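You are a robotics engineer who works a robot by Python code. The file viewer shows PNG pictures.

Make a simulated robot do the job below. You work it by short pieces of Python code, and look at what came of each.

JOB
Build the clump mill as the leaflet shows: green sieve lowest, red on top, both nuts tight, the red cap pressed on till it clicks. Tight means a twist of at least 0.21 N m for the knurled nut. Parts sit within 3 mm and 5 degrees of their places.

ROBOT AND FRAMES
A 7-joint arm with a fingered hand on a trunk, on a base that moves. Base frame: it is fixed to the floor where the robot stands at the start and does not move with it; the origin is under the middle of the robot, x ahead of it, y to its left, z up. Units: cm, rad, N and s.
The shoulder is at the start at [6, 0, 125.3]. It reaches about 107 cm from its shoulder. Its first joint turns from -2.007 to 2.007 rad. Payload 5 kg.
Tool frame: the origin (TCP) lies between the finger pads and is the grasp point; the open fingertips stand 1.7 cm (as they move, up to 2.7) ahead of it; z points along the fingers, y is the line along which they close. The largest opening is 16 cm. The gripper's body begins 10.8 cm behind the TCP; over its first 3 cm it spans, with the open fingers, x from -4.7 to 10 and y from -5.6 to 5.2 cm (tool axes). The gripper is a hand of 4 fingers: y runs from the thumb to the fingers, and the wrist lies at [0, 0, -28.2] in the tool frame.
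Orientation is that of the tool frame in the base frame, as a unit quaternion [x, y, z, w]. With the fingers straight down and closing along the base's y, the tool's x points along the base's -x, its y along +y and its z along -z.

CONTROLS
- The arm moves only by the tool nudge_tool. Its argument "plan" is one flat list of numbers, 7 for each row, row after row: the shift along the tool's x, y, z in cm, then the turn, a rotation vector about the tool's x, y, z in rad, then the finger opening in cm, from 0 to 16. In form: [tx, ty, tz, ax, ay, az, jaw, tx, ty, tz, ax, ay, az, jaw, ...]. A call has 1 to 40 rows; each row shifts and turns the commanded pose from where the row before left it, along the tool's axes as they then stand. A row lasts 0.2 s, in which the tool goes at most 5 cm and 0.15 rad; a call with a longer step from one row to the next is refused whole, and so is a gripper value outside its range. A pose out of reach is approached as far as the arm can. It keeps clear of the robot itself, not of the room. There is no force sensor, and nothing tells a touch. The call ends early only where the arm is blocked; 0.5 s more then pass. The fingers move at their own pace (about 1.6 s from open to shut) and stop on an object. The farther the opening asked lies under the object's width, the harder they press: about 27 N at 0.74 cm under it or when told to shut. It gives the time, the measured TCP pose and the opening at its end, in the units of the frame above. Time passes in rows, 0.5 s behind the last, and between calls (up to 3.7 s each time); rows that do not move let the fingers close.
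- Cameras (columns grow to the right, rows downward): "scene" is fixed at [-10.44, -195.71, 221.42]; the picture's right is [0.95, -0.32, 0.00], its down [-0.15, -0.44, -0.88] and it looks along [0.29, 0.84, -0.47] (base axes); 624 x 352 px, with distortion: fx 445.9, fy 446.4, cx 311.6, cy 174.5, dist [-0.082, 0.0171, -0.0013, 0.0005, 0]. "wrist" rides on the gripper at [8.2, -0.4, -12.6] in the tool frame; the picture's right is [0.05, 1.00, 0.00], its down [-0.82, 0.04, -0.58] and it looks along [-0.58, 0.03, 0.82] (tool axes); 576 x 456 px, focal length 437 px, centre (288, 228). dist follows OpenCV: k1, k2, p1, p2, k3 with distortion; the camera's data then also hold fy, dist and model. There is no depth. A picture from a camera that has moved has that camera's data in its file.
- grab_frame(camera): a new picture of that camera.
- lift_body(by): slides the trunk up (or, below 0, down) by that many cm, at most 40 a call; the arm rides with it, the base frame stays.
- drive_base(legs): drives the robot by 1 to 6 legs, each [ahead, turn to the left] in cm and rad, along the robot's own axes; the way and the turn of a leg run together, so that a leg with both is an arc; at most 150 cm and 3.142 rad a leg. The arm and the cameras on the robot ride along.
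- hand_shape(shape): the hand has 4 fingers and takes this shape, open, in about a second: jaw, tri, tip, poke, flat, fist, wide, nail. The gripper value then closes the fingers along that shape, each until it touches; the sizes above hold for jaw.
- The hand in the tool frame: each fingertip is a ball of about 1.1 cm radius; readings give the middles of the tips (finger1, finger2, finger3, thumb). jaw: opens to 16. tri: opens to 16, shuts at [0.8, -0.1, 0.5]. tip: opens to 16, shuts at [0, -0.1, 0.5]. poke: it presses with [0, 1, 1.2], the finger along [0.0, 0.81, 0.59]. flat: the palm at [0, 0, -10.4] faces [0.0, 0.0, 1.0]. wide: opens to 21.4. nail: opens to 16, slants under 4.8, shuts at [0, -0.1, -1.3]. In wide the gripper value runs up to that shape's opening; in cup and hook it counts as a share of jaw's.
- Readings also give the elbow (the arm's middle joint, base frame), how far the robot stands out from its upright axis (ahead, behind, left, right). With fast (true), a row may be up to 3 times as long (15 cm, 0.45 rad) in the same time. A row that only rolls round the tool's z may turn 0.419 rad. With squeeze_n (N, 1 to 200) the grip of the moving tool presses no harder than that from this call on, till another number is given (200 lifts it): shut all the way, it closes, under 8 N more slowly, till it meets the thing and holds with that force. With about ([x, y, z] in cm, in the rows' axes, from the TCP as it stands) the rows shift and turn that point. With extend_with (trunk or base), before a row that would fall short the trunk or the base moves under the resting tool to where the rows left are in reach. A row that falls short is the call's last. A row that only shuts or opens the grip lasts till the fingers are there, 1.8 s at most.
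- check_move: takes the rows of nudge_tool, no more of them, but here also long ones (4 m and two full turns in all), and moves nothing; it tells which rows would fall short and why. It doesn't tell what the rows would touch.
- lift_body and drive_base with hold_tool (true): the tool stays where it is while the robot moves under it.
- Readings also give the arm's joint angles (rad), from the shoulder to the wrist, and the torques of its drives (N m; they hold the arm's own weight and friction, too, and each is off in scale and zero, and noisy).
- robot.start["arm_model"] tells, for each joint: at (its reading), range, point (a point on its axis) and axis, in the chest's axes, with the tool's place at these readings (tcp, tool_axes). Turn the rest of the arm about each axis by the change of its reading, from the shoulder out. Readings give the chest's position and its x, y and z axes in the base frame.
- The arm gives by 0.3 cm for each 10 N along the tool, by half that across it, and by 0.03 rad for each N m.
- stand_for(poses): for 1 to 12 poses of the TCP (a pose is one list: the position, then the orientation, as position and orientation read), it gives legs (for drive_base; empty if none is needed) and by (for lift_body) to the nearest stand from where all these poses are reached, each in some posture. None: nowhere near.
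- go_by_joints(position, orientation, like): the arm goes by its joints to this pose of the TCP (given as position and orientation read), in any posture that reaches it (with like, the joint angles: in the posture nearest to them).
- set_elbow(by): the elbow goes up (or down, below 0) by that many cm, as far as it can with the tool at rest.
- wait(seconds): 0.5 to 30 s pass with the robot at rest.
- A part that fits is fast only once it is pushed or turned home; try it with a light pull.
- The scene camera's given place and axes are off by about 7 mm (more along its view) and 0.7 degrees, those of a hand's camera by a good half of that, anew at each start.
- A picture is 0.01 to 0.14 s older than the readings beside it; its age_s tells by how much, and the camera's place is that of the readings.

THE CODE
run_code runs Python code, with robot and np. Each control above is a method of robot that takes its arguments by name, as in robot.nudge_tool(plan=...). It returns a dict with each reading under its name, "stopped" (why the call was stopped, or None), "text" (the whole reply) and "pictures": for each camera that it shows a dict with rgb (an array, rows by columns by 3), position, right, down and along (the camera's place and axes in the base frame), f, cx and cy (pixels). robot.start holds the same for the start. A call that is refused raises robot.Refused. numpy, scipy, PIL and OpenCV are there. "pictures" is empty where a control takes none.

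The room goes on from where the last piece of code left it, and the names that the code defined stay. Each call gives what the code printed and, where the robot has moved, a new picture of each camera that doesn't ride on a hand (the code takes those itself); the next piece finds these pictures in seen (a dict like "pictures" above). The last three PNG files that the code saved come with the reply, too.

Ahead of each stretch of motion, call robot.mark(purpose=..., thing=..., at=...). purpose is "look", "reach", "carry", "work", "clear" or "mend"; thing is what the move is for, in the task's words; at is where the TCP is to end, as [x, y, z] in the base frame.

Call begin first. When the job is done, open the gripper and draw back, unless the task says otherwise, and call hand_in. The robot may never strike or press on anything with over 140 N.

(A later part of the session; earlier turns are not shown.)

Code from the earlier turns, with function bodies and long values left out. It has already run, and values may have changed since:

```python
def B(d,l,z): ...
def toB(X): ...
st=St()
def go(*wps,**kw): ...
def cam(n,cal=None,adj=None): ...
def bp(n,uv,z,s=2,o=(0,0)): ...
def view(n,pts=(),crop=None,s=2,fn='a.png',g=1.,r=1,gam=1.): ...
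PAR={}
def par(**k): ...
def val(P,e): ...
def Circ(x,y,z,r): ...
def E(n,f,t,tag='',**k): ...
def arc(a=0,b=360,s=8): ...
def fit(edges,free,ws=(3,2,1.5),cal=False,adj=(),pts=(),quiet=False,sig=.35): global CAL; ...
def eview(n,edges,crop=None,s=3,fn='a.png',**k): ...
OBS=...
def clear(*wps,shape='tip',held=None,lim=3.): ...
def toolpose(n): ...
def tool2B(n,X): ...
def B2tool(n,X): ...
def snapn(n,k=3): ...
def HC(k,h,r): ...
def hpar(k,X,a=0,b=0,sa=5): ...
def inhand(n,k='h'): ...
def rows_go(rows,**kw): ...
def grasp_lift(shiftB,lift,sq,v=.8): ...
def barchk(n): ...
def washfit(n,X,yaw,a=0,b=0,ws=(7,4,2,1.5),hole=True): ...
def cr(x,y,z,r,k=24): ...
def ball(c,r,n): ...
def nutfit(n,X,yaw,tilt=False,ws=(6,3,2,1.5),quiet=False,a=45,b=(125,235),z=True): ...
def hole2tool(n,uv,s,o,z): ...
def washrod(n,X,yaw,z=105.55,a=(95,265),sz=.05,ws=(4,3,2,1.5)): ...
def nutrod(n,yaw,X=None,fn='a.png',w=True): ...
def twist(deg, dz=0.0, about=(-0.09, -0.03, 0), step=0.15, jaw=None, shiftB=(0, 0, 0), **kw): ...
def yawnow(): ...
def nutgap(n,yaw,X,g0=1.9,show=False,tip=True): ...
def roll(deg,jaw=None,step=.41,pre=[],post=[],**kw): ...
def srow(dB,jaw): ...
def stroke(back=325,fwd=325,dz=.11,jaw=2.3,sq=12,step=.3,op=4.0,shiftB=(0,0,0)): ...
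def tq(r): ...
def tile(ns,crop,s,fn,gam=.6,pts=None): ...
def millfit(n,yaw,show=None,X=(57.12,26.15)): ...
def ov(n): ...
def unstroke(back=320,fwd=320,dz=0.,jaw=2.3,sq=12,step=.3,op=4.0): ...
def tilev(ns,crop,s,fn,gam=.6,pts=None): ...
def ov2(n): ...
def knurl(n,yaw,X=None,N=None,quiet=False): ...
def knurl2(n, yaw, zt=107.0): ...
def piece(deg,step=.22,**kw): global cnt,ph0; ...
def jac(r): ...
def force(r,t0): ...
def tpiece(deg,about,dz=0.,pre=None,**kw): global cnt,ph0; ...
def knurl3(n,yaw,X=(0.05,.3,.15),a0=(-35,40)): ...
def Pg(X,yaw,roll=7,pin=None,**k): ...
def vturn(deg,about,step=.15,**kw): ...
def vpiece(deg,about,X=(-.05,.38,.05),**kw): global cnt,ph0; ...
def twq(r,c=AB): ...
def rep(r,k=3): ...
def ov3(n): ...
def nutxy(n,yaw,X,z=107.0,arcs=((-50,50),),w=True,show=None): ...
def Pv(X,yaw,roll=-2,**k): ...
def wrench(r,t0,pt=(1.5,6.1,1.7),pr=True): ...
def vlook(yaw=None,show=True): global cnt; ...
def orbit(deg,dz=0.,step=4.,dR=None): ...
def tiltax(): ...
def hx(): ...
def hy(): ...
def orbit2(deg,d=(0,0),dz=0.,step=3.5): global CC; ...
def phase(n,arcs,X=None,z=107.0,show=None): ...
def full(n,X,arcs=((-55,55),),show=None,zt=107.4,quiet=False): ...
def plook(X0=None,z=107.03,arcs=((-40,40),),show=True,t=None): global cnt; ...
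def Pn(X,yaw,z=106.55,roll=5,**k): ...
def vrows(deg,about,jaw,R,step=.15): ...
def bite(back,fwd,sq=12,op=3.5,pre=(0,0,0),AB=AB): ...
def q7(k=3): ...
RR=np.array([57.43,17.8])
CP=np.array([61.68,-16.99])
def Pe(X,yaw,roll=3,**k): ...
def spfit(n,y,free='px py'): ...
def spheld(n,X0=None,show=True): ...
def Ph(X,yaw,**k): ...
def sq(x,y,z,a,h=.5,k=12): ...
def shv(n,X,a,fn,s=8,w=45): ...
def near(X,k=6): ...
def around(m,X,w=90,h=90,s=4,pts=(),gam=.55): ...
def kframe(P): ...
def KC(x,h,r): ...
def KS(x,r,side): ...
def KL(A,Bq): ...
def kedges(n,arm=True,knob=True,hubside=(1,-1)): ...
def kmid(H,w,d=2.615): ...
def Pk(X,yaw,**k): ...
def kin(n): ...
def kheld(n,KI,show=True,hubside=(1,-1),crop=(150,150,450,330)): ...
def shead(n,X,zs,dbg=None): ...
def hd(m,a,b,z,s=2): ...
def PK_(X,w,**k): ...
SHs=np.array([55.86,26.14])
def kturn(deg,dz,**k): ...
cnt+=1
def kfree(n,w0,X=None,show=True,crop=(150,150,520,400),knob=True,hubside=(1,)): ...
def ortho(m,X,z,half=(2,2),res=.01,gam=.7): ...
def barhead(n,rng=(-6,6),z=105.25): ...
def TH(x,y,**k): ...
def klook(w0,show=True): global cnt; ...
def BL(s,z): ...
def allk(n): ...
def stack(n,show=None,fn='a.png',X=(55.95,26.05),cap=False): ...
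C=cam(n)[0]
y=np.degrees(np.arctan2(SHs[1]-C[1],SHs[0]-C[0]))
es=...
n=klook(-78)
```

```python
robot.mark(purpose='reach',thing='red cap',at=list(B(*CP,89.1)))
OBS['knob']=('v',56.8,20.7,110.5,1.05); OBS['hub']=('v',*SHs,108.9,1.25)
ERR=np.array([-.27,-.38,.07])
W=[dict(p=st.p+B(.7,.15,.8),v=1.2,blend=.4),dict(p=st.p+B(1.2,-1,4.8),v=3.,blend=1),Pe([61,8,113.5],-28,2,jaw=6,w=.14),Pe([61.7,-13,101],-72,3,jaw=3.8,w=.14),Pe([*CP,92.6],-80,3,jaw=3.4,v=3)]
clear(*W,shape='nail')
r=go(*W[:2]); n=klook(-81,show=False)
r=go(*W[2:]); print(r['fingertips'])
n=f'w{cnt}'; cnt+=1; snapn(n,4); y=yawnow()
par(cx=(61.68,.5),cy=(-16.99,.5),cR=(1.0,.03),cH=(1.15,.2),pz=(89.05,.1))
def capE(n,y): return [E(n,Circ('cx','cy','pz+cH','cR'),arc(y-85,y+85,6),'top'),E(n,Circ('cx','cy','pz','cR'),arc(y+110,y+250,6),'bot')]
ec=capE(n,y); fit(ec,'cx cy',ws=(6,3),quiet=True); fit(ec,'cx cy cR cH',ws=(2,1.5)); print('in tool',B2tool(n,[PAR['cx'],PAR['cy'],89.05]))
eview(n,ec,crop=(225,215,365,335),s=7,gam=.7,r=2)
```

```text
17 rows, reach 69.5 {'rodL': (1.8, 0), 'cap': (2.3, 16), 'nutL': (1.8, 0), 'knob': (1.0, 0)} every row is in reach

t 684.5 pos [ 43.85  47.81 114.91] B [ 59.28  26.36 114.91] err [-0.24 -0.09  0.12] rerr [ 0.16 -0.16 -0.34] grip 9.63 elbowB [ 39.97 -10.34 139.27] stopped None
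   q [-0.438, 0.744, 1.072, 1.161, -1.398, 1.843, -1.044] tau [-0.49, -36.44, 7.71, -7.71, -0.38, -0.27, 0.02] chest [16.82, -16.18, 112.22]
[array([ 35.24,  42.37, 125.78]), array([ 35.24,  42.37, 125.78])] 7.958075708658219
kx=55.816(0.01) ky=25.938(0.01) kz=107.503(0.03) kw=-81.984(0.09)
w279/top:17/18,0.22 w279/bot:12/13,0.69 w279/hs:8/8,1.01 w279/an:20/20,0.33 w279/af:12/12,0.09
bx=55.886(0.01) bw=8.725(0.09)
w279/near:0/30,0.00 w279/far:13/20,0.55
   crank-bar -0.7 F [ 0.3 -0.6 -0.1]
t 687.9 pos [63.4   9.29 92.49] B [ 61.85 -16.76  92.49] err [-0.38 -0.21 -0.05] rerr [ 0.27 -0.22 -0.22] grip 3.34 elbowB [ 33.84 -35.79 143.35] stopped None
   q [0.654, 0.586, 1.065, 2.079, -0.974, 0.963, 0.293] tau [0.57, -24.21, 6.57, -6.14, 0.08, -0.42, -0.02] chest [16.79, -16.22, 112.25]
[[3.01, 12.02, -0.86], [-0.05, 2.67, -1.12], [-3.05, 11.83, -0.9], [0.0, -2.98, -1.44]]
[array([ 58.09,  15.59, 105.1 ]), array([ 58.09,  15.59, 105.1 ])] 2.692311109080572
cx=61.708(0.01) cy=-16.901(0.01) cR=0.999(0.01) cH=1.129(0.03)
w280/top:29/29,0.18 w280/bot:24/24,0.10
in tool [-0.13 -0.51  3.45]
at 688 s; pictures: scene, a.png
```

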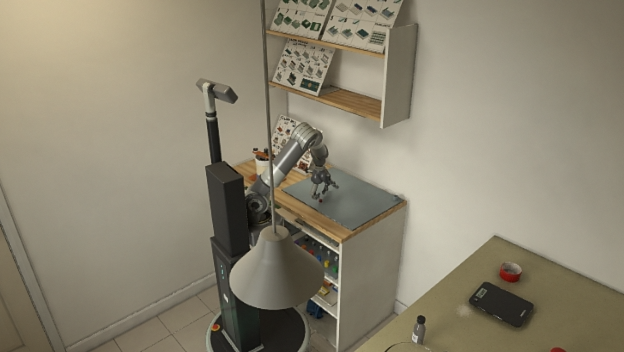

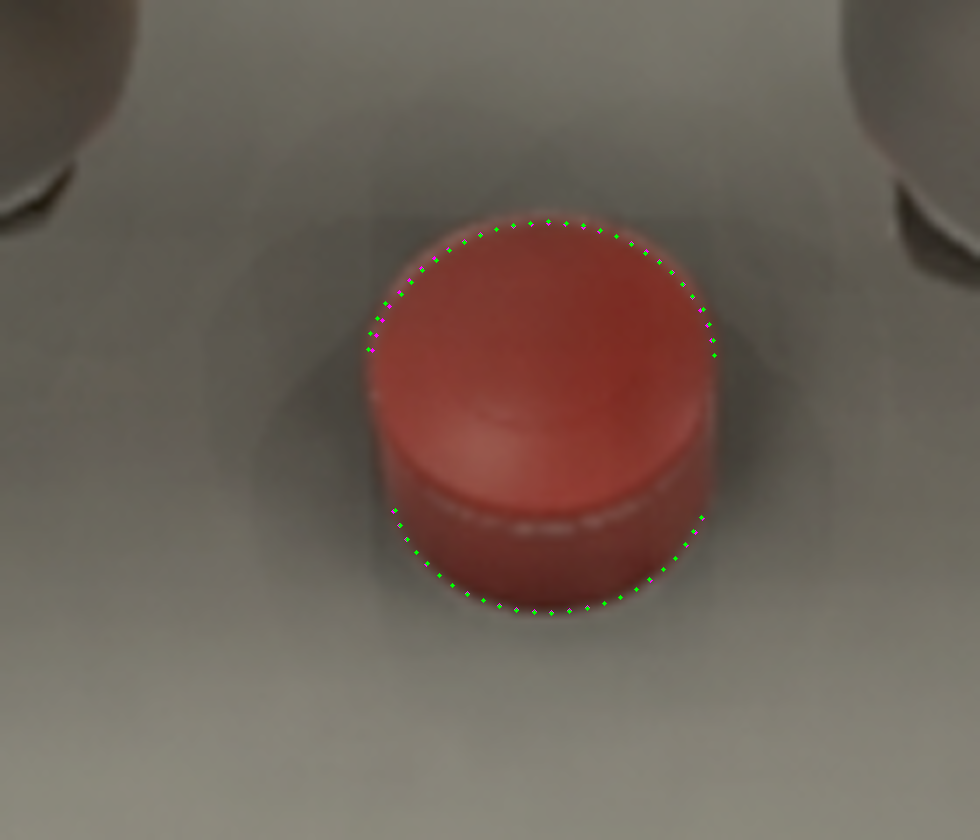

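```python
CP=np.array([61.7,-16.93]); ERR=np.array([-.36,-.22,0.03])
r=go(Pe([*CP,90.6],-80,jaw=3.2,v=2.2,blend=.5),Pe([*CP,89.02],-80,jaw=3.1,v=.9)); print(r['fingertips'])
n=f'w{cnt}'; cnt+=1; snapn(n,3); y=yawnow()
par(cx=(CP[0],.5),cy=(CP[1],.5),pz=(89.05,.15),cH=(1.2,.1))
ec=capE(n,y); fit(ec,'cx cy',ws=(6,3),quiet=True); fit(ec,'cx cy pz cH',ws=(2,1.5)); print('in tool',B2tool(n,[PAR['cx'],PAR['cy'],PAR['pz']]))
eview(n,ec,crop=(210,160,390,300),s=5,gam=.7,r=2)
```

```text
t 689.0 pos [63.49  9.24 88.95] B [ 61.91 -16.84  88.95] err [-0.37 -0.17 -0.05] rerr [ 0.22 -0.06 -0.21] grip 3.15 elbowB [ 35.96 -36.25 141.56] stopped None
   q [0.604, 0.649, 0.995, 2.091, -1.045, 0.902, 0.374] tau [0.37, -26.45, 7.34, -5.44, 0.08, -0.36, 0.02] chest [16.89, -16.14, 112.31]
[[3.03, 12.5, -1.5], [0.06, 2.59, -1.17], [-3.14, 12.22, -1.22], [-0.08, -2.8, -1.43]]
[array([ 58.31,  15.25, 101.39]), array([ 58.31,  15.25, 101.39])] 5.683610248131904
cx=61.655(0.01) cy=-16.999(0.04) pz=88.808(0.08) cH=1.207(0.03)
w281/top:29/29,0.24 w281/bot:24/24,0.08
in tool [ 0.04 -0.37  0.07]
at 689 s; pictures: scene, a.png
```

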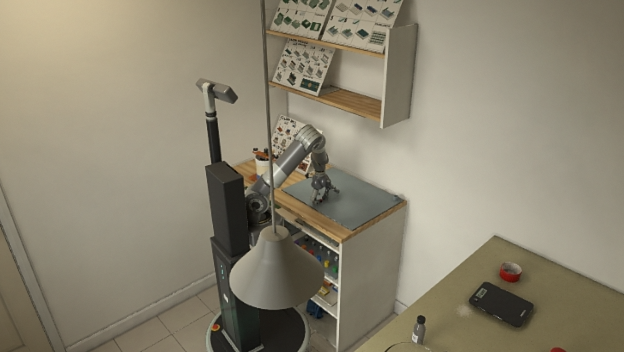

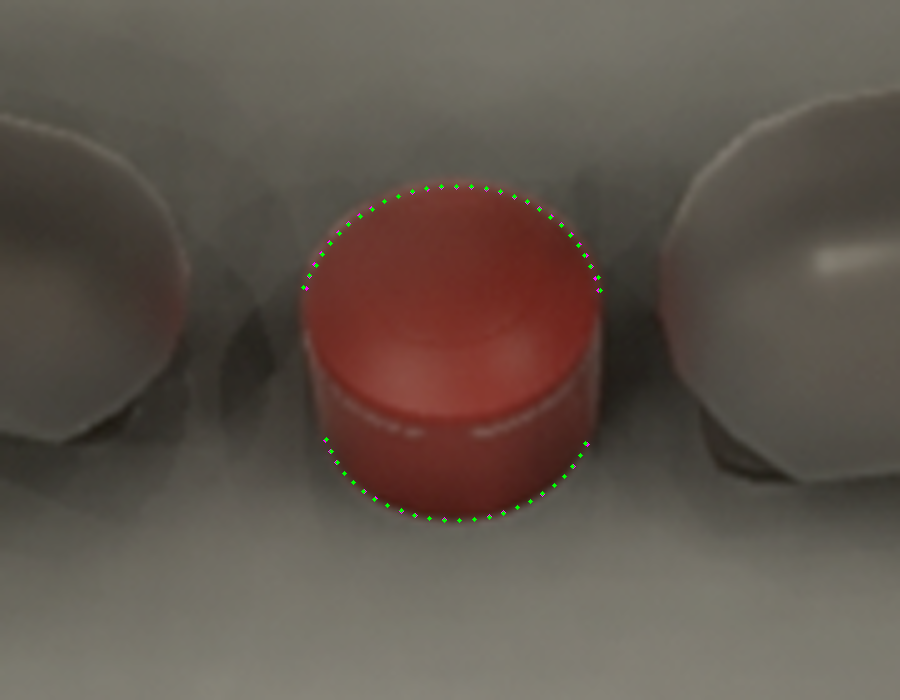

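```python
robot.mark(purpose='carry',thing='red cap',at=list(B(*SHs,109.3)))
r=grasp_lift(toB(st.R.apply([.04,-.12,0])),3.2,7)
n=f'w{cnt}'; cnt+=1; snapn(n,4)
view(n,crop=(210,160,390,300),s=5,gam=.7)
```

```text
t 691.5 pos [63.45  9.01 92.08] B [ 61.78 -17.04  92.08] err [-0.29 -0.36 -0.11] rerr [ 0.22 -0.06 -0.21] grip 1.46 elbowB [ 34.18 -35.77 143.2 ] stopped None
   q [0.653, 0.593, 1.058, 2.082, -0.981, 0.958, 0.298] tau [-0.09, -25.05, 7.13, -6.73, 0.13, -0.24, -0.01] chest [16.91, -16.13, 112.31]
[[3.06, 9.73, 0.35], [-0.04, 1.52, -1.16], [-3.02, 9.97, 0.25], [0.03, -2.1, -1.41]]
[array([ 58.16,  15.19, 104.56]), array([ 58.16,  15.19, 104.56])] 2.054799179662118
at 691 s; pictures: scene, a.png
```

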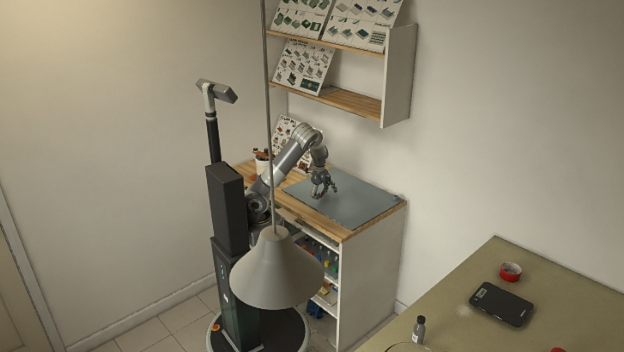

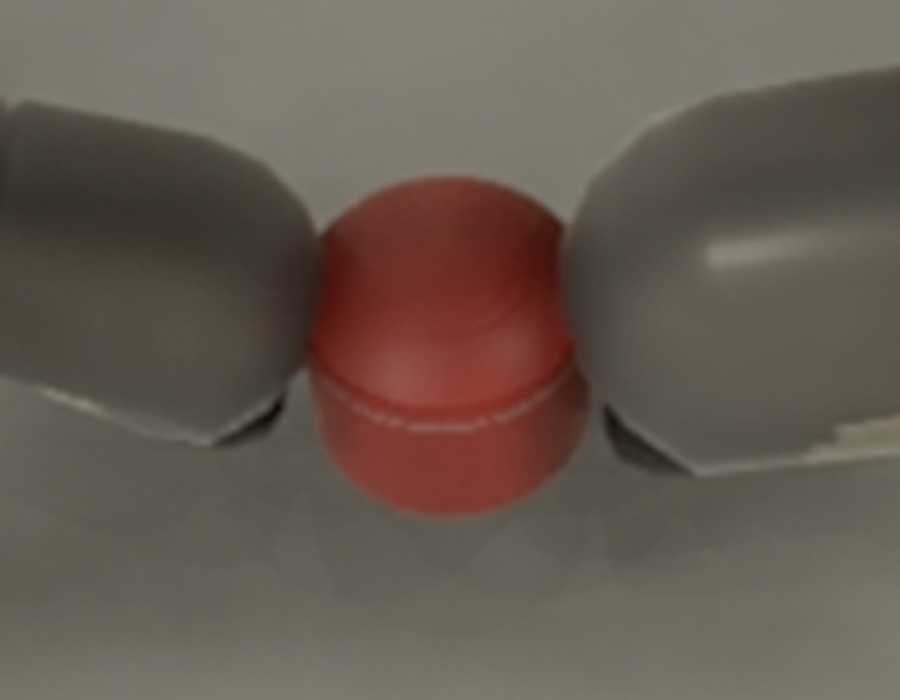

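```python
def capheld(n,X0,show=True,free='hx hy hz ha hb'):
    y=np.degrees(np.arctan2(*(-toolpose(n)[1][[1,0],0]))); X=tool2B(n,np.array(X0,float)); hpar('h',X); par(hz=(X[2],.1),ha=(0,3),hb=(0,3))
    es=[E(n,HC('h','cH','cR'),arc(y-50,y+50,4),'top'),E(n,HC('h',0,'cR'),arc(y+110,y+250,5),'bot')]
    fit(es,'hx hy',ws=(6,4),quiet=True); fit(es,free,ws=(2,1.5)); ih=inhand(n); print('in hand',ih[0].round(2),ih[1].round(3))
    return ih,es
IH,_=capheld(n,(0,-.3,0)); IH=(IH[0],np.array([0,.052,-.9986]))
ERR=np.array([-.22,-.2,.05]); SHs=np.array([55.88,26.08]); OBS.pop('cap')
W=[Ph([61.5,-13,102],-80),Ph([59,8,114.2],-80),Ph([56.2,24.3,114.0],-80,blend=1),Ph([*SHs,112.7],-80,v=2)]
clear(*W,shape='nailheld')
r=go(*W); print(r['fingertips'])
n=f'w{cnt}'; cnt+=1; snapn(n,4); IH2,es=capheld(n,IH[0])
Hh=(PAR['hx'],PAR['hy'])
view(n,[np.concatenate([e['f'](PAR,e['t'],cam(n)[0]) for e in es]),np.r_[cr(*Hh,110.15,.26),cr(*Hh,108.85,1.242,60)],cr(*Hh,106.68,1.242)],crop=(230,180,380,350),s=6,gam=.7)
```

```text
hx=61.536(0.01) hy=-17.069(0.02) hz=92.097(0.03) ha=-3.335(1.60) hb=0.769(1.32)
w282/top:26/26,0.04 w282/bot:29/29,0.08
in hand [ 0.05 -0.34 -0.08] [ 0.06  0.08 -0.99]
14 rows, reach 69.0 {'shaft': (2.6, 13)} every row is in reach

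t 694.9 pos [ 41.23  46.46 112.71] B [ 56.34  26.17 112.71] err [-0.15 -0.09  0.12] rerr [ 0.08 -0.12 -0.22] grip 1.45 elbowB [ 39.54 -10.28 139.99] stopped None
   q [-0.433, 0.717, 1.004, 1.21, -1.194, 1.784, 0.51] tau [0.21, -36.19, 7.37, -7.9, -0.07, -0.29, 0.0] chest [16.89, -16.12, 112.29]
[[2.98, 9.36, 0.49], [-0.04, 1.52, -1.16], [-2.94, 9.52, 0.48], [0.03, -2.1, -1.41]]
[array([ 35.77,  52.6 , 125.15]), array([ 35.77,  52.6 , 125.15])] 3.5967958089668617
hx=56.008(0.01) hy=26.183(0.02) hz=112.786(0.02) ha=-1.091(1.60) hb=-1.386(1.27)
w283/top:26/26,0.12 w283/bot:27/29,0.16
in hand [ 0.1  -0.32 -0.14] [ 0.02  0.03 -1.  ]
at 695 s; pictures: scene, a.png
```

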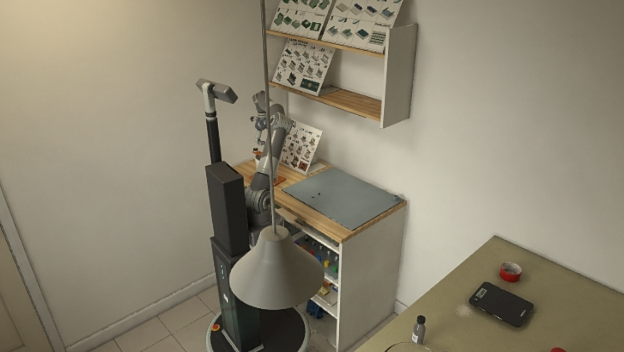

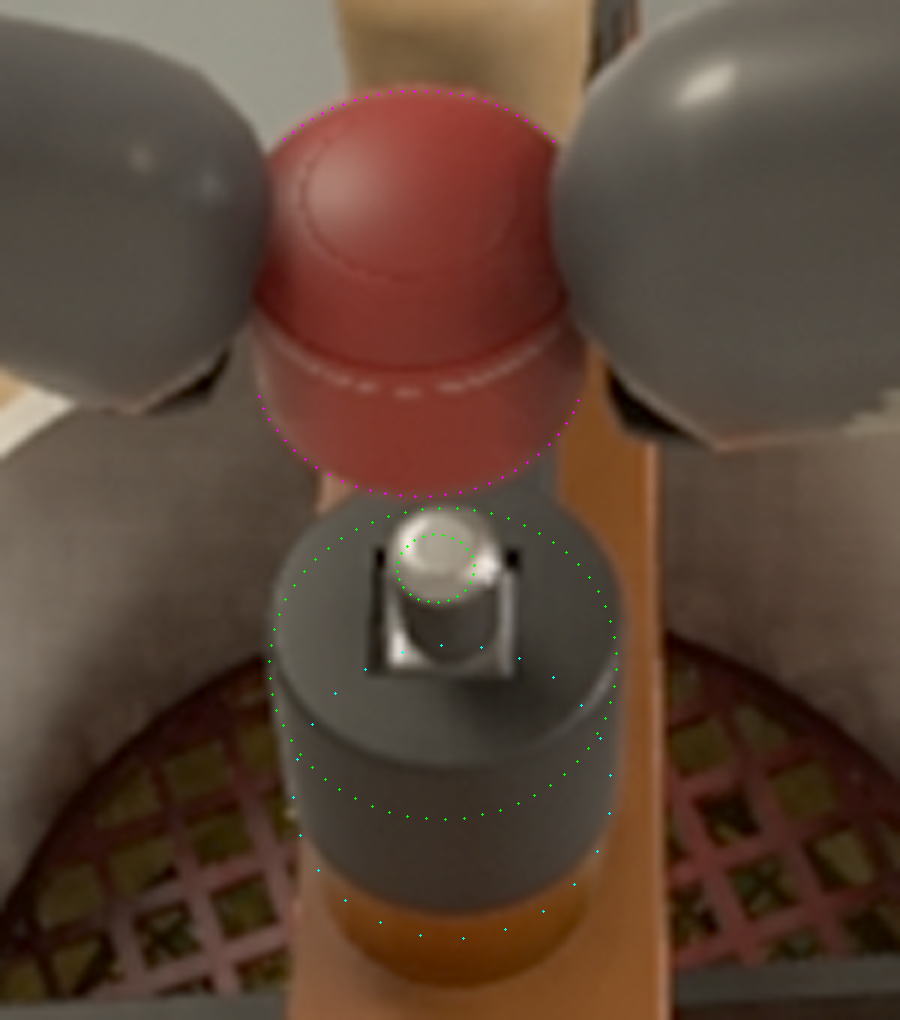

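```python
def rel(n,ih):
    # place of the hub's lower rim and the spacer against the cap's axis
    C=cam(n)[0]; y=np.degrees(np.arctan2(SHs[1]-C[1],SHs[0]-C[0])); par(ux=(55.93,.5),uy=(26.0,.5),vx=(55.93,.5),vy=(26.0,.5))
    es=[E(n,Circ('ux','uy',106.68,1.242),arc(y+115,y+245,5),'hb'),E(n,Circ('vx','vy',105.25,1.2),arc(y+125,y+235,5),'sp')]
    fit(es,'ux uy vx vy',ws=(7,4,2),quiet=True); c=tool2B(n,ih); print(n,'hub',round(PAR['ux'],2),round(PAR['uy'],2),'spacer',round(PAR['vx'],2),round(PAR['vy'],2),'cap',c.round(2)); return es
CB=np.array([.05,-.33,-.07])
rel('w283',CB); print('pin',bp('w283',[[230+444/6,180+542/6]],110.15,1))
r=go(dict(p=st.p+B(-.12,-.17,-2.15),v=1.2)); t0r=np.array(tq(r))
n=f'w{cnt}'; cnt+=1; snapn(n,4); es=rel(n,CB); eview(n,es,crop=(230,180,380,330),s=6,gam=.7)
```

```text
w283 hub 56.02 26.02 spacer 56.03 26.07 cap [ 56.01  26.13 112.71]
pin [ 55.97  25.99 110.15]
t 695.8 pos [ 41.13  46.19 110.45] B [ 56.14  25.96 110.45] err [-0.21 -0.16  0.01] rerr [ 0.08 -0.12 -0.22] grip 1.45 elbowB [ 39.87 -11.18 140.01] stopped None
   q [-0.41, 0.724, 1.011, 1.269, -1.175, 1.717, 0.559] tau [-0.36, -35.44, 7.34, -8.1, -0.15, -0.16, -0.1] chest [16.87, -16.11, 112.29]
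[array([ 35.82,  52.32, 122.92]), array([ 35.82,  52.32, 122.92])] 1.3540968668778428
w284 hub 56.1 26.02 spacer 56.09 26.08 cap [ 55.89  25.9  110.47]
at 696 s; pictures: scene, a.png
```

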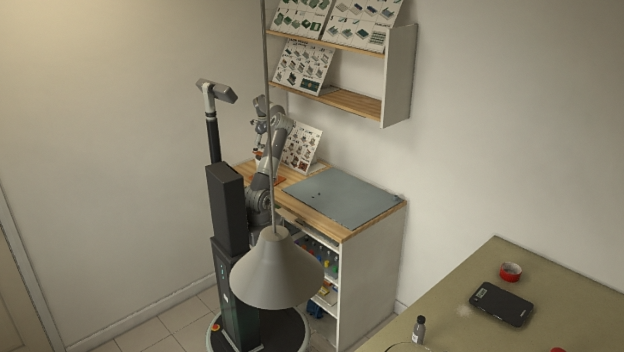

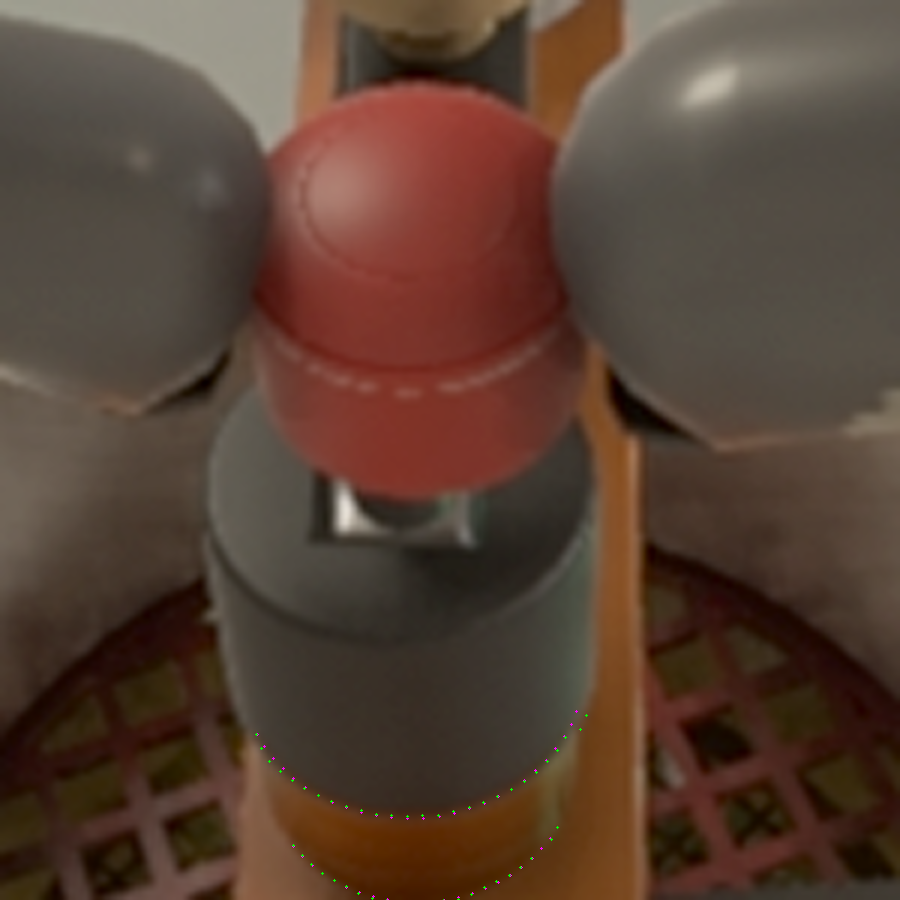

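```python
r=go(dict(p=st.p+B(.14,.07,-.1),n=1,blend=0),dict(p=st.p+B(.14,.07,-.95),v=.3)); print(force(r,t0r),r['fingertips'])
n=f'w{cnt}'; cnt+=1; snapn(n,4); es=rel(n,CB); IH2,e2=capheld(n,CB); eview(n,es+e2,crop=(230,180,380,330),s=6,gam=.7)
```

```text
t 697.1 pos [ 41.28  46.36 109.57] B [ 56.34  26.05 109.57] err [-0.16 -0.11  0.08] rerr [ 0.08 -0.12 -0.22] grip 1.32 elbowB [ 39.91 -11.02 139.55] stopped None
   q [-0.408, 0.733, 1.007, 1.281, -1.173, 1.693, 0.574] tau [0.46, -36.78, 7.77, -7.71, -0.03, -0.32, -0.04] chest [16.88, -16.11, 112.29]
(array([-0.01,  0.27,  0.55]), np.float64(-0.060102490165994414)) [[2.98, 9.36, 0.49], [0.02, 1.42, -1.34], [-2.94, 9.52, 0.48], [0.0, -2.17, -1.49]]
[array([ 35.89,  52.35, 122.02]), array([ 35.89,  52.35, 122.02])] 7.233680809372969
w285 hub 56.03 25.96 spacer 56.09 26.02 cap [ 56.02  25.94 109.58]
hx=55.940(0.01) hy=26.135(0.02) hz=109.885(0.03) ha=-4.452(2.02) hb=-6.246(1.12)
w285/top:23/26,0.33 w285/bot:29/29,0.12
in hand [ 0.25 -0.36 -0.38] [ 0.1  -0.04 -0.99]
at 697 s; pictures: scene, a.png
```

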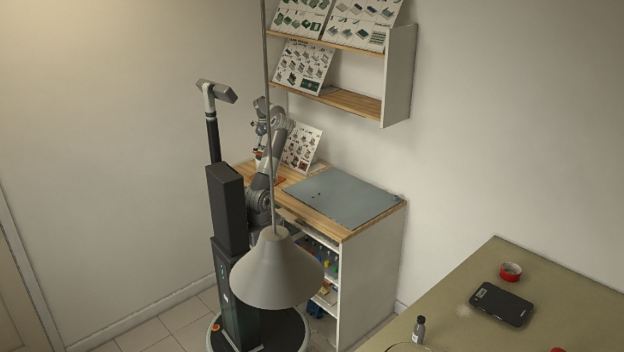

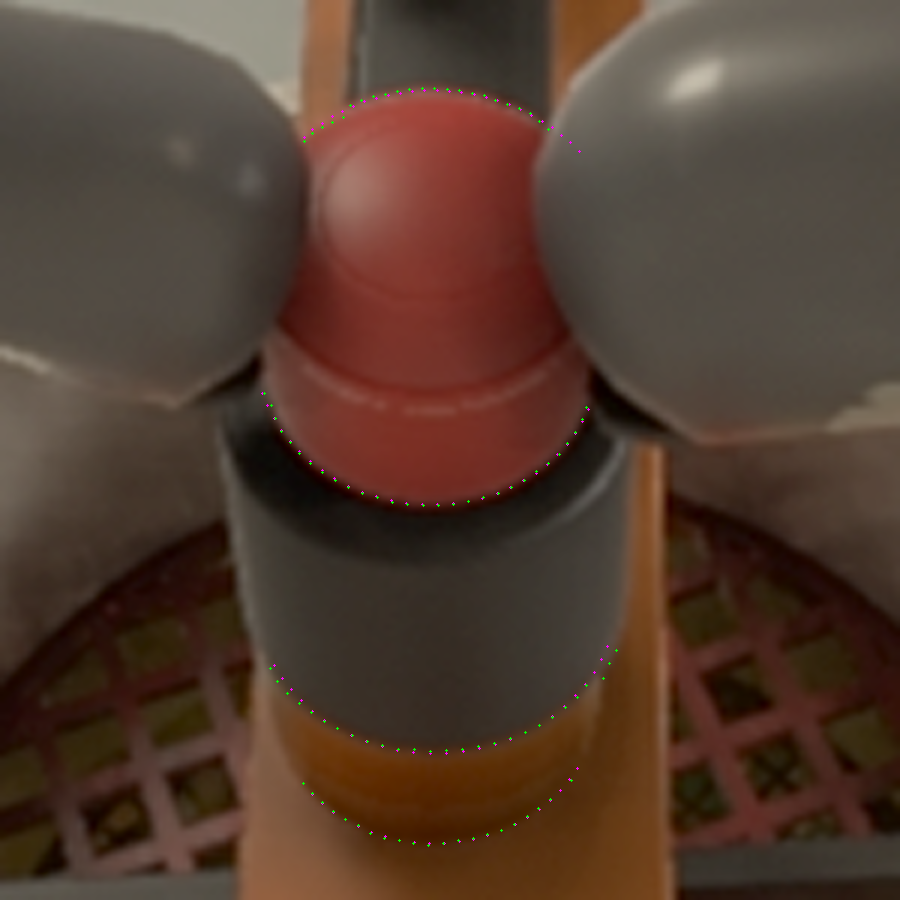

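```python
robot.mark(purpose='work',thing='red cap',at=list(st.p+[0,0,-.6]))
r=go(dict(p=st.p+B(0,.03,-.6),v=.3)); print(force(r,t0r),r['fingertips'])
n=f'w{cnt}'; cnt+=1; snapn(n,4); es=rel(n,CB)
def capz(n,show=True,z0=109.3,crop=(230,170,380,320),s=6):
    es=rel(n,CB); C=cam(n)[0]; y=np.degrees(np.arctan2(SHs[1]-C[1],SHs[0]-C[0])); par(cz=(z0,1),cx=(PAR['ux']-.05,.3),cy=(PAR['uy']-.03,.005))
    e=[E(n,Circ('cx','cy','cz','cR'),arc(y+125,y+235,5),'cb',thr=2)]; fit(e,'cx cz',ws=(9,5,2))
    if show: eview(n,es+e,crop=crop,s=s,gam=.7)
capz(n,z0=109.1); capz('w285',show=False,z0=109.5)
```

```text
t 698.1 pos [ 41.28  46.44 109.2 ] B [ 56.37  26.13 109.2 ] err [-0.14 -0.05  0.31] rerr [ 0.33 -0.13 -0.21] grip 1.1 elbowB [ 40.44 -11.25 139.34] stopped None
   q [-0.41, 0.738, 1.005, 1.285, -1.171, 1.684, 0.581] tau [-0.33, -30.93, 6.23, -6.4, 0.03, -0.27, 0.0] chest [16.87, -16.15, 112.3]
(array([ 0.21,  1.05, -6.93]), np.float64(-0.100162741734922)) [[2.98, 9.36, 0.49], [-0.04, 1.39, -1.16], [-2.94, 9.52, 0.48], [0.03, -1.95, -1.42]]
[array([ 35.75,  52.5 , 121.8 ]), array([ 35.75,  52.5 , 121.8 ])] 2.1995563271604937
w286 hub 56.01 26.18 spacer 56.08 26.08 cap [ 56.01  26.09 109.27]
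w286 hub 56.01 26.18 spacer 56.08 26.08 cap [ 56.01  26.09 109.27]
cx=56.010(0.01) cz=109.238(0.01)
w286/cb:23/23,0.07
w285 hub 56.03 25.96 spacer 56.09 26.02 cap [ 56.02  25.94 109.58]
cx=55.971(0.01) cz=109.440(0.01)
w285/cb:23/23,0.06
at 698 s; pictures: scene, a.png
```

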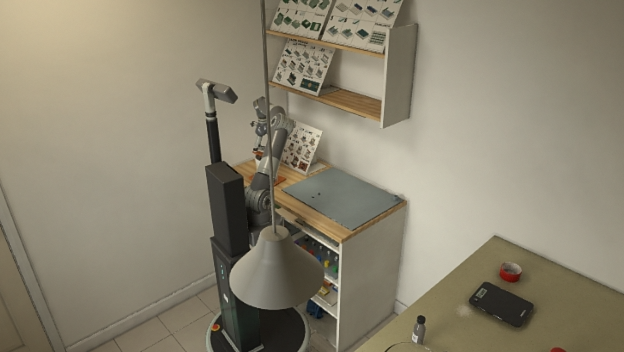

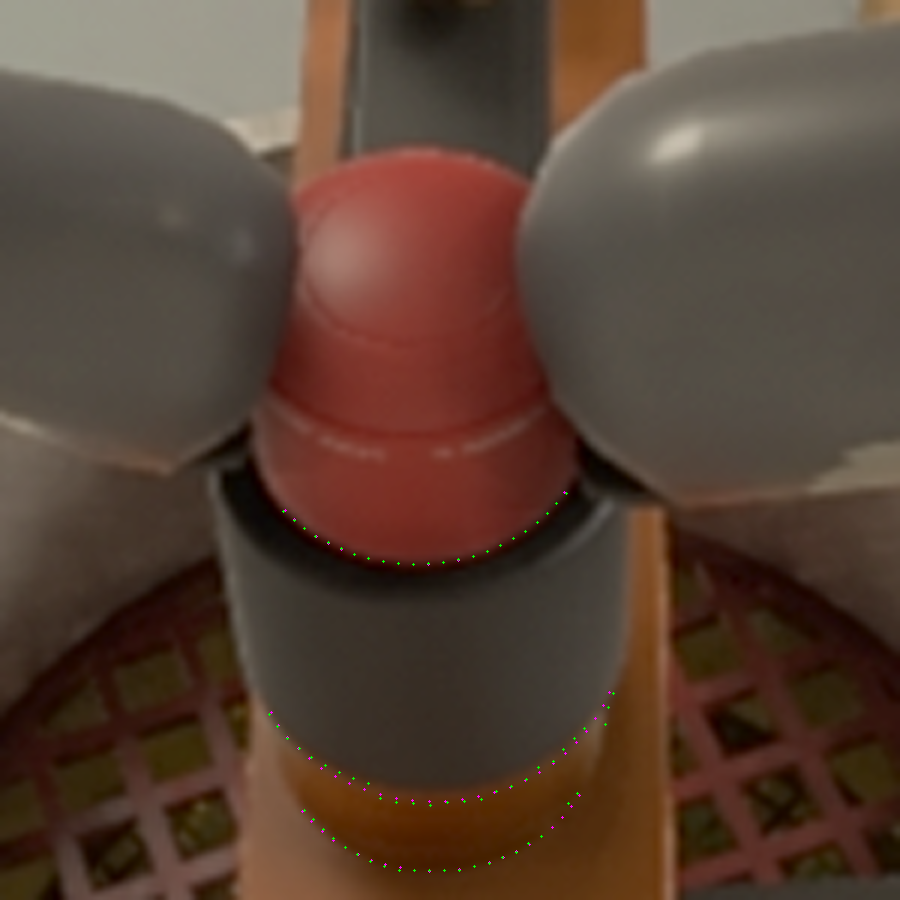

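```python
r=rows_go([srow((0,0,.25),3.0),srow((0,0,0),3.0),srow((0,0,1.2),3.0),srow((-.08,-.04,1.0),3.0)]); print(r['fingertips'])
n=f'w{cnt}'; cnt+=1; snapn(n,4); capz(n,z0=109.2,crop=(230,190,380,350))
print('cap top in tool',B2tool(n,[PAR['cx'],PAR['cy'],PAR['cz']+1.45]))
```

```text
t 699.5 pos [ 41.18  46.21 111.33] B [ 56.19  25.96 111.33] err [-0.19 -0.22 -0.01] rerr [ 0.23 -0.08 -0.21] grip 2.98 elbowB [ 39.82 -11.   140.15] stopped None
   q [-0.421, 0.714, 0.997, 1.25, -1.168, 1.735, 0.539] tau [-0.38, -35.17, 7.33, -7.99, -0.28, -0.19, -0.09] chest [16.88, -16.1, 112.29]
[[2.95, 12.15, -1.13], [-0.03, 2.49, -1.18], [-3.04, 11.91, -1.04], [0.04, -2.79, -1.37]]
[array([ 36.  ,  52.39, 123.82]), array([ 36.  ,  52.39, 123.82])] 5.464459216617934
w287 hub 56.12 26.07 spacer 56.16 26.06 cap [ 56.01  25.9  111.35]
cx=56.098(0.01) cz=109.216(0.01)
w287/cb:23/23,0.06
cap top in tool [ 0.17 -0.25  0.62]
at 699 s; pictures: scene, a.png
```

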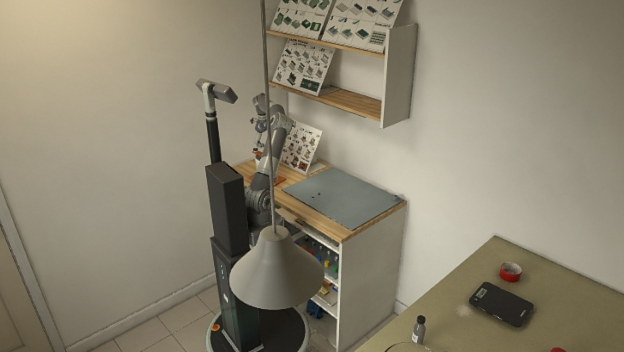

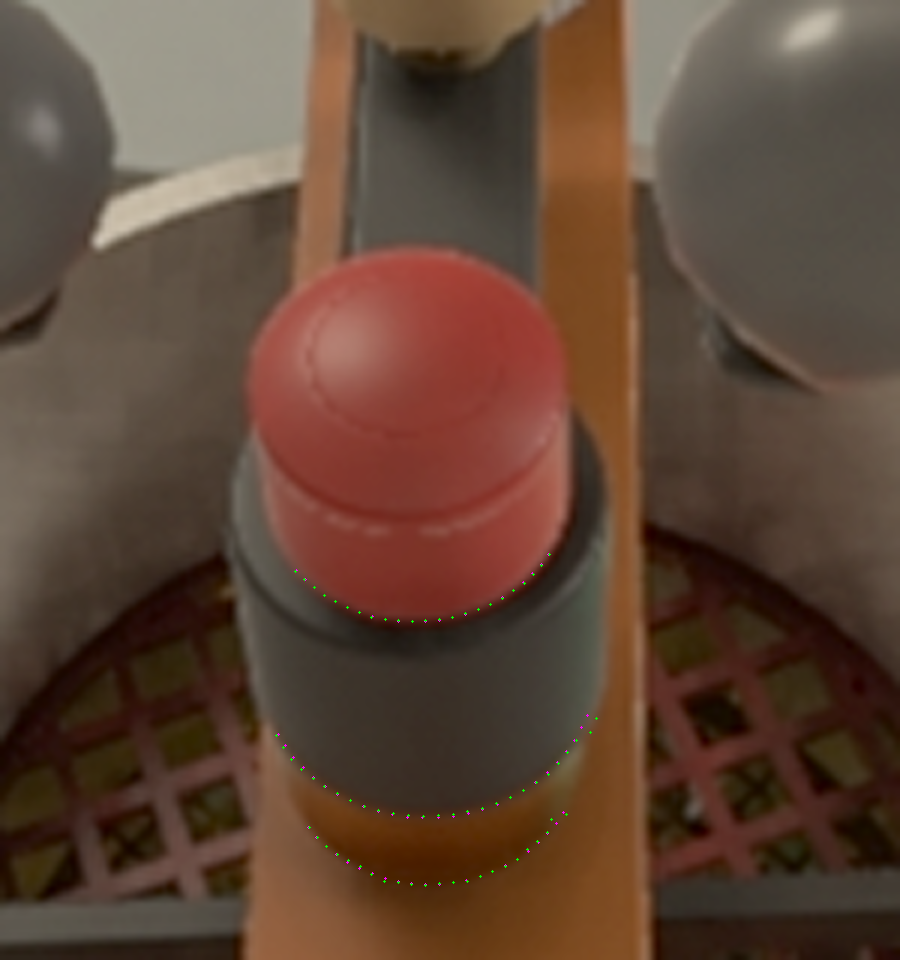

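```python
r=rows_go([[.13,-.06,0,0,0,0,1.5],[0,0,0,0,0,0,0]],squeeze_n=8); print(r['fingertips']); t0r=np.array(tq(r))
r=go(dict(p=st.p+[0,0,-1.0],v=.35)); print(force(r,t0r),r['fingertips'])
n=f'w{cnt}'; cnt+=1; snapn(n,4); capz(n,z0=109.2,crop=(230,170,380,350))
```

```text
t 701.4 pos [ 40.95  46.33 111.41] B [ 56.03  26.16 111.41] err [-0.3  -0.17  0.07] rerr [ 0.23 -0.08 -0.21] grip 0.0 elbowB [ 39.98 -10.78 140.21] stopped None
   q [-0.424, 0.714, 0.995, 1.248, -1.168, 1.737, 0.541] tau [-0.18, -35.93, 7.26, -7.89, -0.14, -0.39, 0.0] chest [16.89, -16.11, 112.29]
[[2.95, 12.15, -1.13], [0.01, 0.89, -1.07], [-3.03, 12.35, -1.51], [-0.03, -1.16, -1.3]]
t 702.5 pos [ 41.05  46.39 110.5 ] B [ 56.14  26.17 110.5 ] err [-0.2  -0.11  0.16] rerr [ 0.23 -0.08 -0.21] grip 0.0 elbowB [ 39.9  -10.86 140.15] stopped None
   q [-0.421, 0.721, 0.995, 1.265, -1.164, 1.712, 0.557] tau [0.17, -33.6, 6.42, -7.13, -0.04, -0.15, 0.01] chest [16.88, -16.13, 112.3]
(array([-0.3 , -0.76, -2.95]), np.float64(-0.010016317857569521)) [[3.04, 10.72, -0.11], [0.0, 0.62, -1.22], [-2.98, 9.93, 0.16], [0.02, -1.27, -1.6]]
[array([ 35.65,  52.43, 123.13]), array([ 35.65,  52.43, 123.13])] 3.005393620045484
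w288 hub 56.03 26.06 spacer 56.1 26.08 cap [ 55.84  26.09 110.6 ]
cx=55.996(0.01) cz=109.200(0.01)
w288/cb:23/23,0.09
at 702 s; pictures: scene, a.png
```

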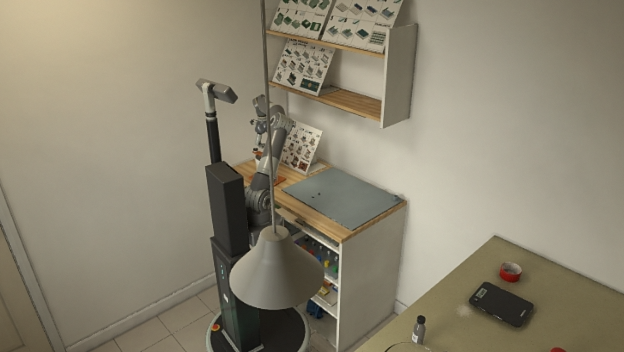

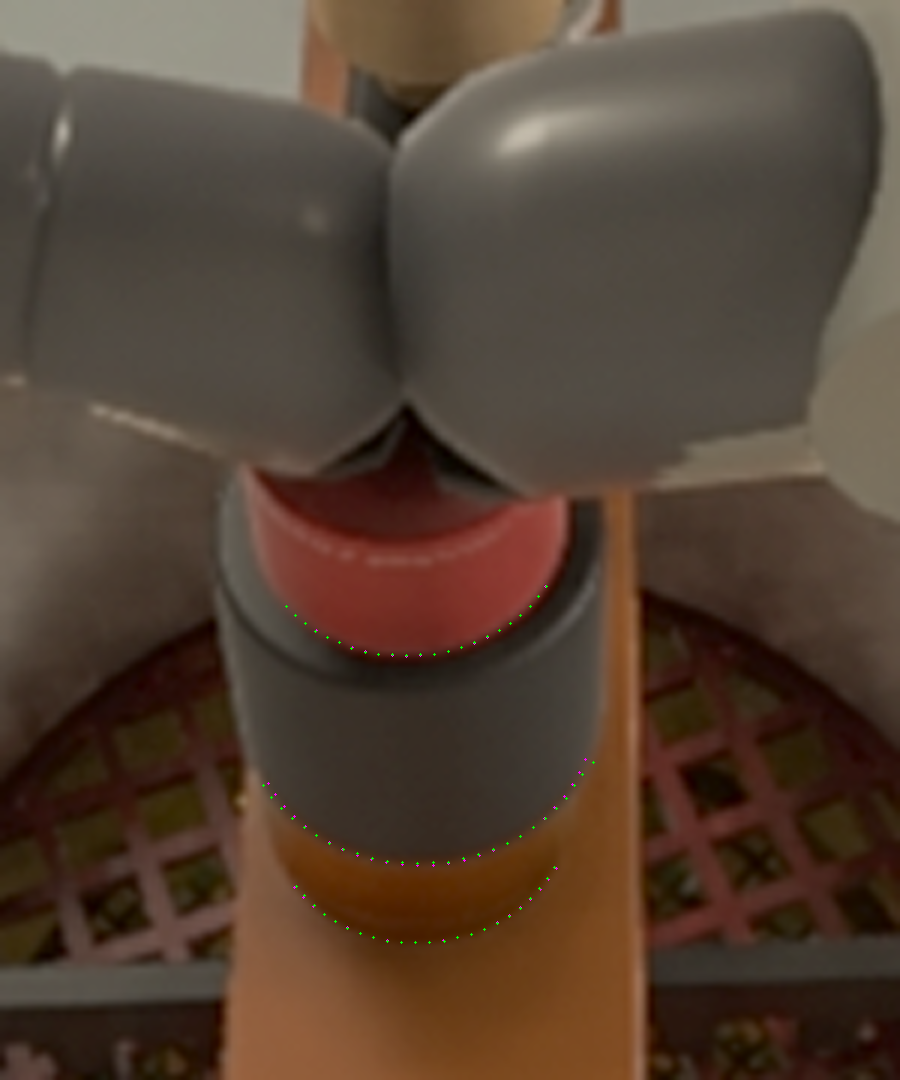

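```python
def press(dz):
    global cnt
    r=go(dict(p=st.p+[0,0,-dz],v=.3)); print(force(r,t0r),r['fingertips'])
    n=f'w{cnt}'; cnt+=1; snapn(n,4); capz(n,z0=PAR['cz']-.05,crop=(230,170,380,350)); return n
n=press(.6)
```

```text
t 703.4 pos [ 41.09  46.33 110.33] B [ 56.16  26.1  110.33] err [-0.16 -0.17  0.59] rerr [ 0.44 -0.19 -0.37] grip 0.0 elbowB [ 40.24 -11.07 139.81] stopped None
   q [-0.408, 0.733, 1.021, 1.272, -1.185, 1.71, 0.572] tau [0.09, -27.52, 4.66, -4.81, 0.05, -0.02, -0.04] chest [16.86, -16.19, 112.33]
(array([ -0.14,  -0.58, -11.97]), np.float64(0.04007259907348767)) [[3.02, 10.2, 0.07], [0.02, 0.7, -1.34], [-3.02, 9.47, 0.35], [0.02, -1.27, -1.6]]
[array([ 35.52,  52.42, 123.01]), array([ 35.52,  52.42, 123.01])] 11.232294966293047
w289 hub 56.0 26.04 spacer 56.02 26.1 cap [ 55.78  26.1  110.44]
cx=55.973(0.01) cz=109.062(0.01)
w289/cb:23/23,0.09
at 703 s; pictures: scene, a.png
```

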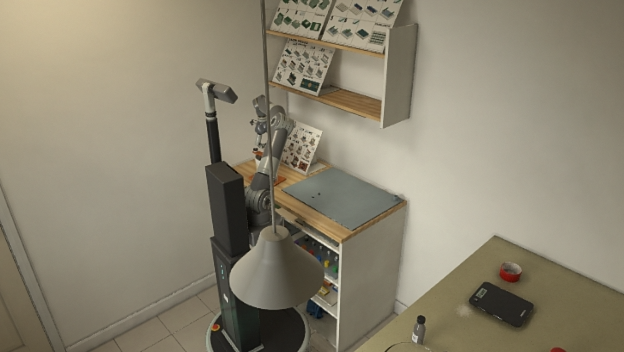

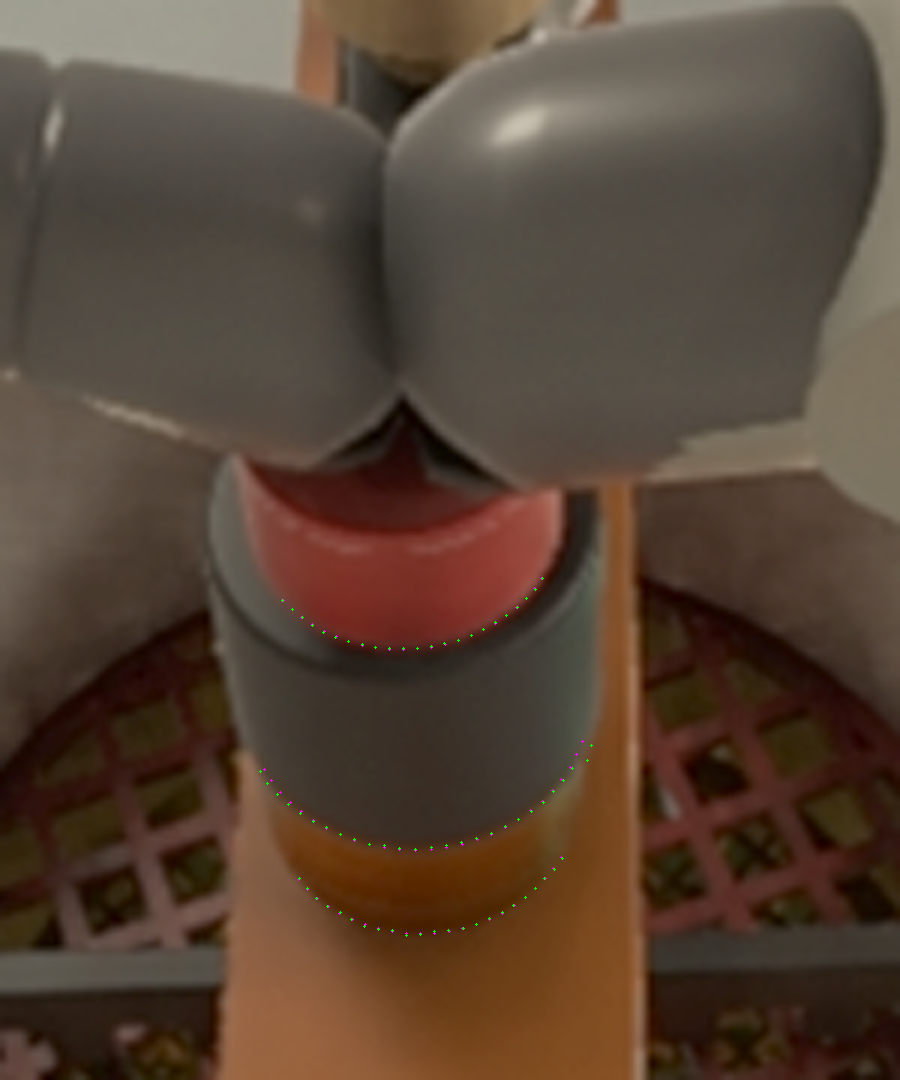

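```python
n=press(.6)
```

```text
t 704.1 pos [ 41.01  46.33 110.13] B [ 56.08  26.13 110.13] err [-0.24 -0.17  0.99] rerr [ 0.64 -0.29 -0.21] grip 0.02 elbowB [ 40.24 -11.07 139.81] stopped None
   q [-0.407, 0.733, 1.021, 1.276, -1.183, 1.702, 0.578] tau [0.5, -20.52, 2.36, -2.74, 0.27, 0.02, 0.0] chest [16.79, -16.42, 112.46]
(array([  0.23,   0.  , -21.8 ]), np.float64(-0.0)) [[3.03, 9.52, 0.39], [0.0, 0.7, -1.44], [-3.02, 9.47, 0.35], [-0.07, -1.08, -1.64]]
[array([ 35.58,  52.35, 122.75]), array([ 35.58,  52.35, 122.75])] 3.35669976445744
w290 hub 56.01 26.05 spacer 56.03 26.08 cap [ 55.78  26.08 110.2 ]
cx=55.978(0.01) cz=108.999(0.01)
w290/cb:23/23,0.06
at 704 s; pictures: scene, a.png
```

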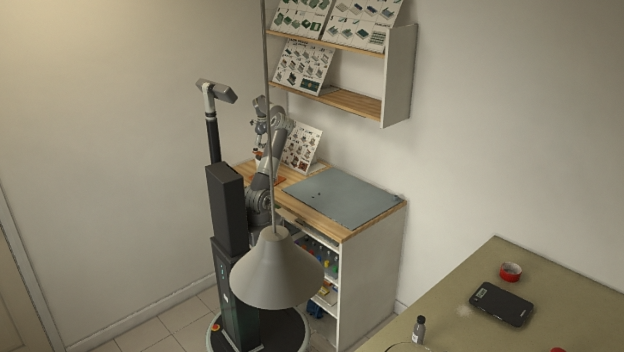

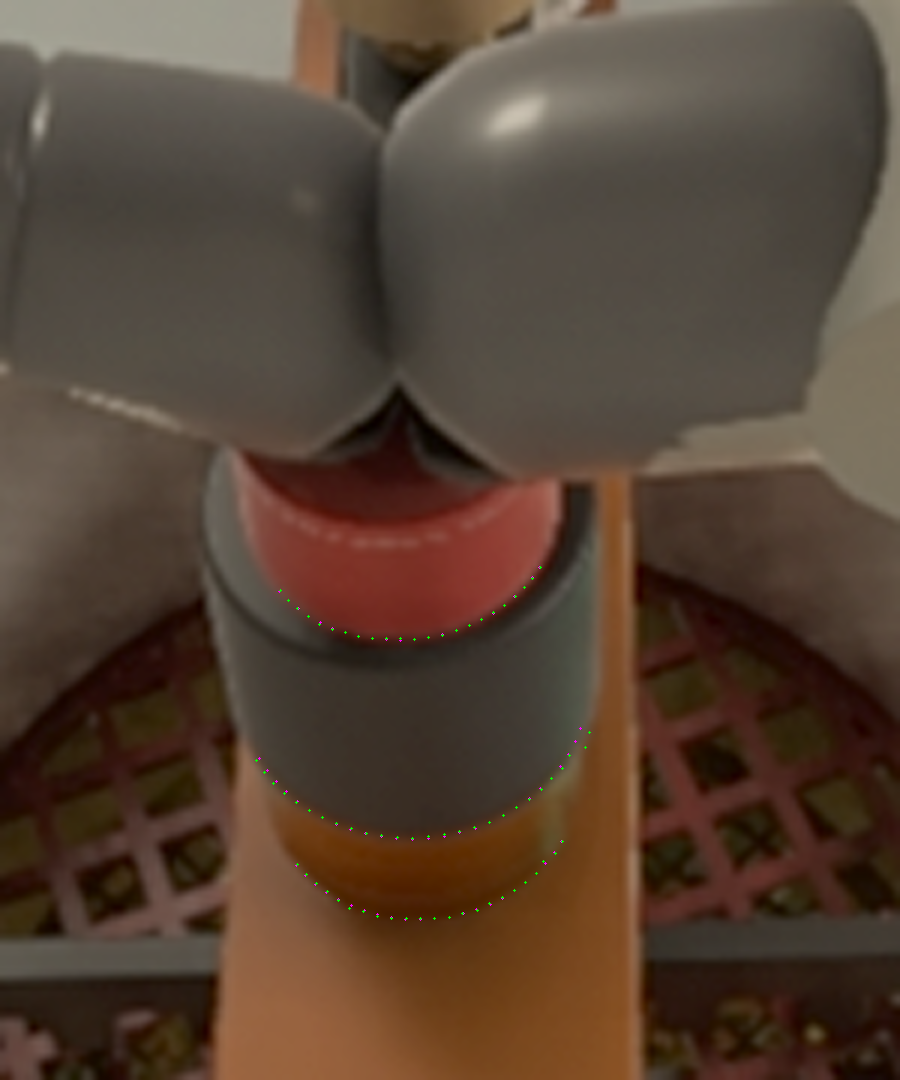

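```python
n=press(.75)
```

```text
t 704.8 pos [ 41.01  46.32 110.04] B [ 56.08  26.13 110.04] err [-0.24 -0.18  1.65] rerr [ 1.   -0.36 -0.36] grip 0.3 elbowB [ 40.34 -11.24 139.8 ] stopped None
   q [-0.405, 0.733, 1.021, 1.283, -1.18, 1.689, 0.585] tau [0.38, -10.94, -0.34, 0.27, 0.57, 0.23, 0.01] chest [16.77, -16.49, 112.24]
(array([  0.35,   0.69, -35.07]), np.float64(-0.010023117631242482)) [[3.03, 9.52, 0.39], [0.05, 0.72, -1.47], [-3.02, 9.47, 0.35], [0.03, -1.15, -1.66]]
[array([ 35.6 ,  52.36, 122.67]), array([ 35.6 ,  52.36, 122.67])] 0.8100290874756335
w291 hub 56.04 26.09 spacer 56.04 26.1 cap [ 55.81  26.11 110.11]
cx=56.033(0.01) cz=109.046(0.01)
w291/cb:23/23,0.06
at 705 s; pictures: scene, a.png
```

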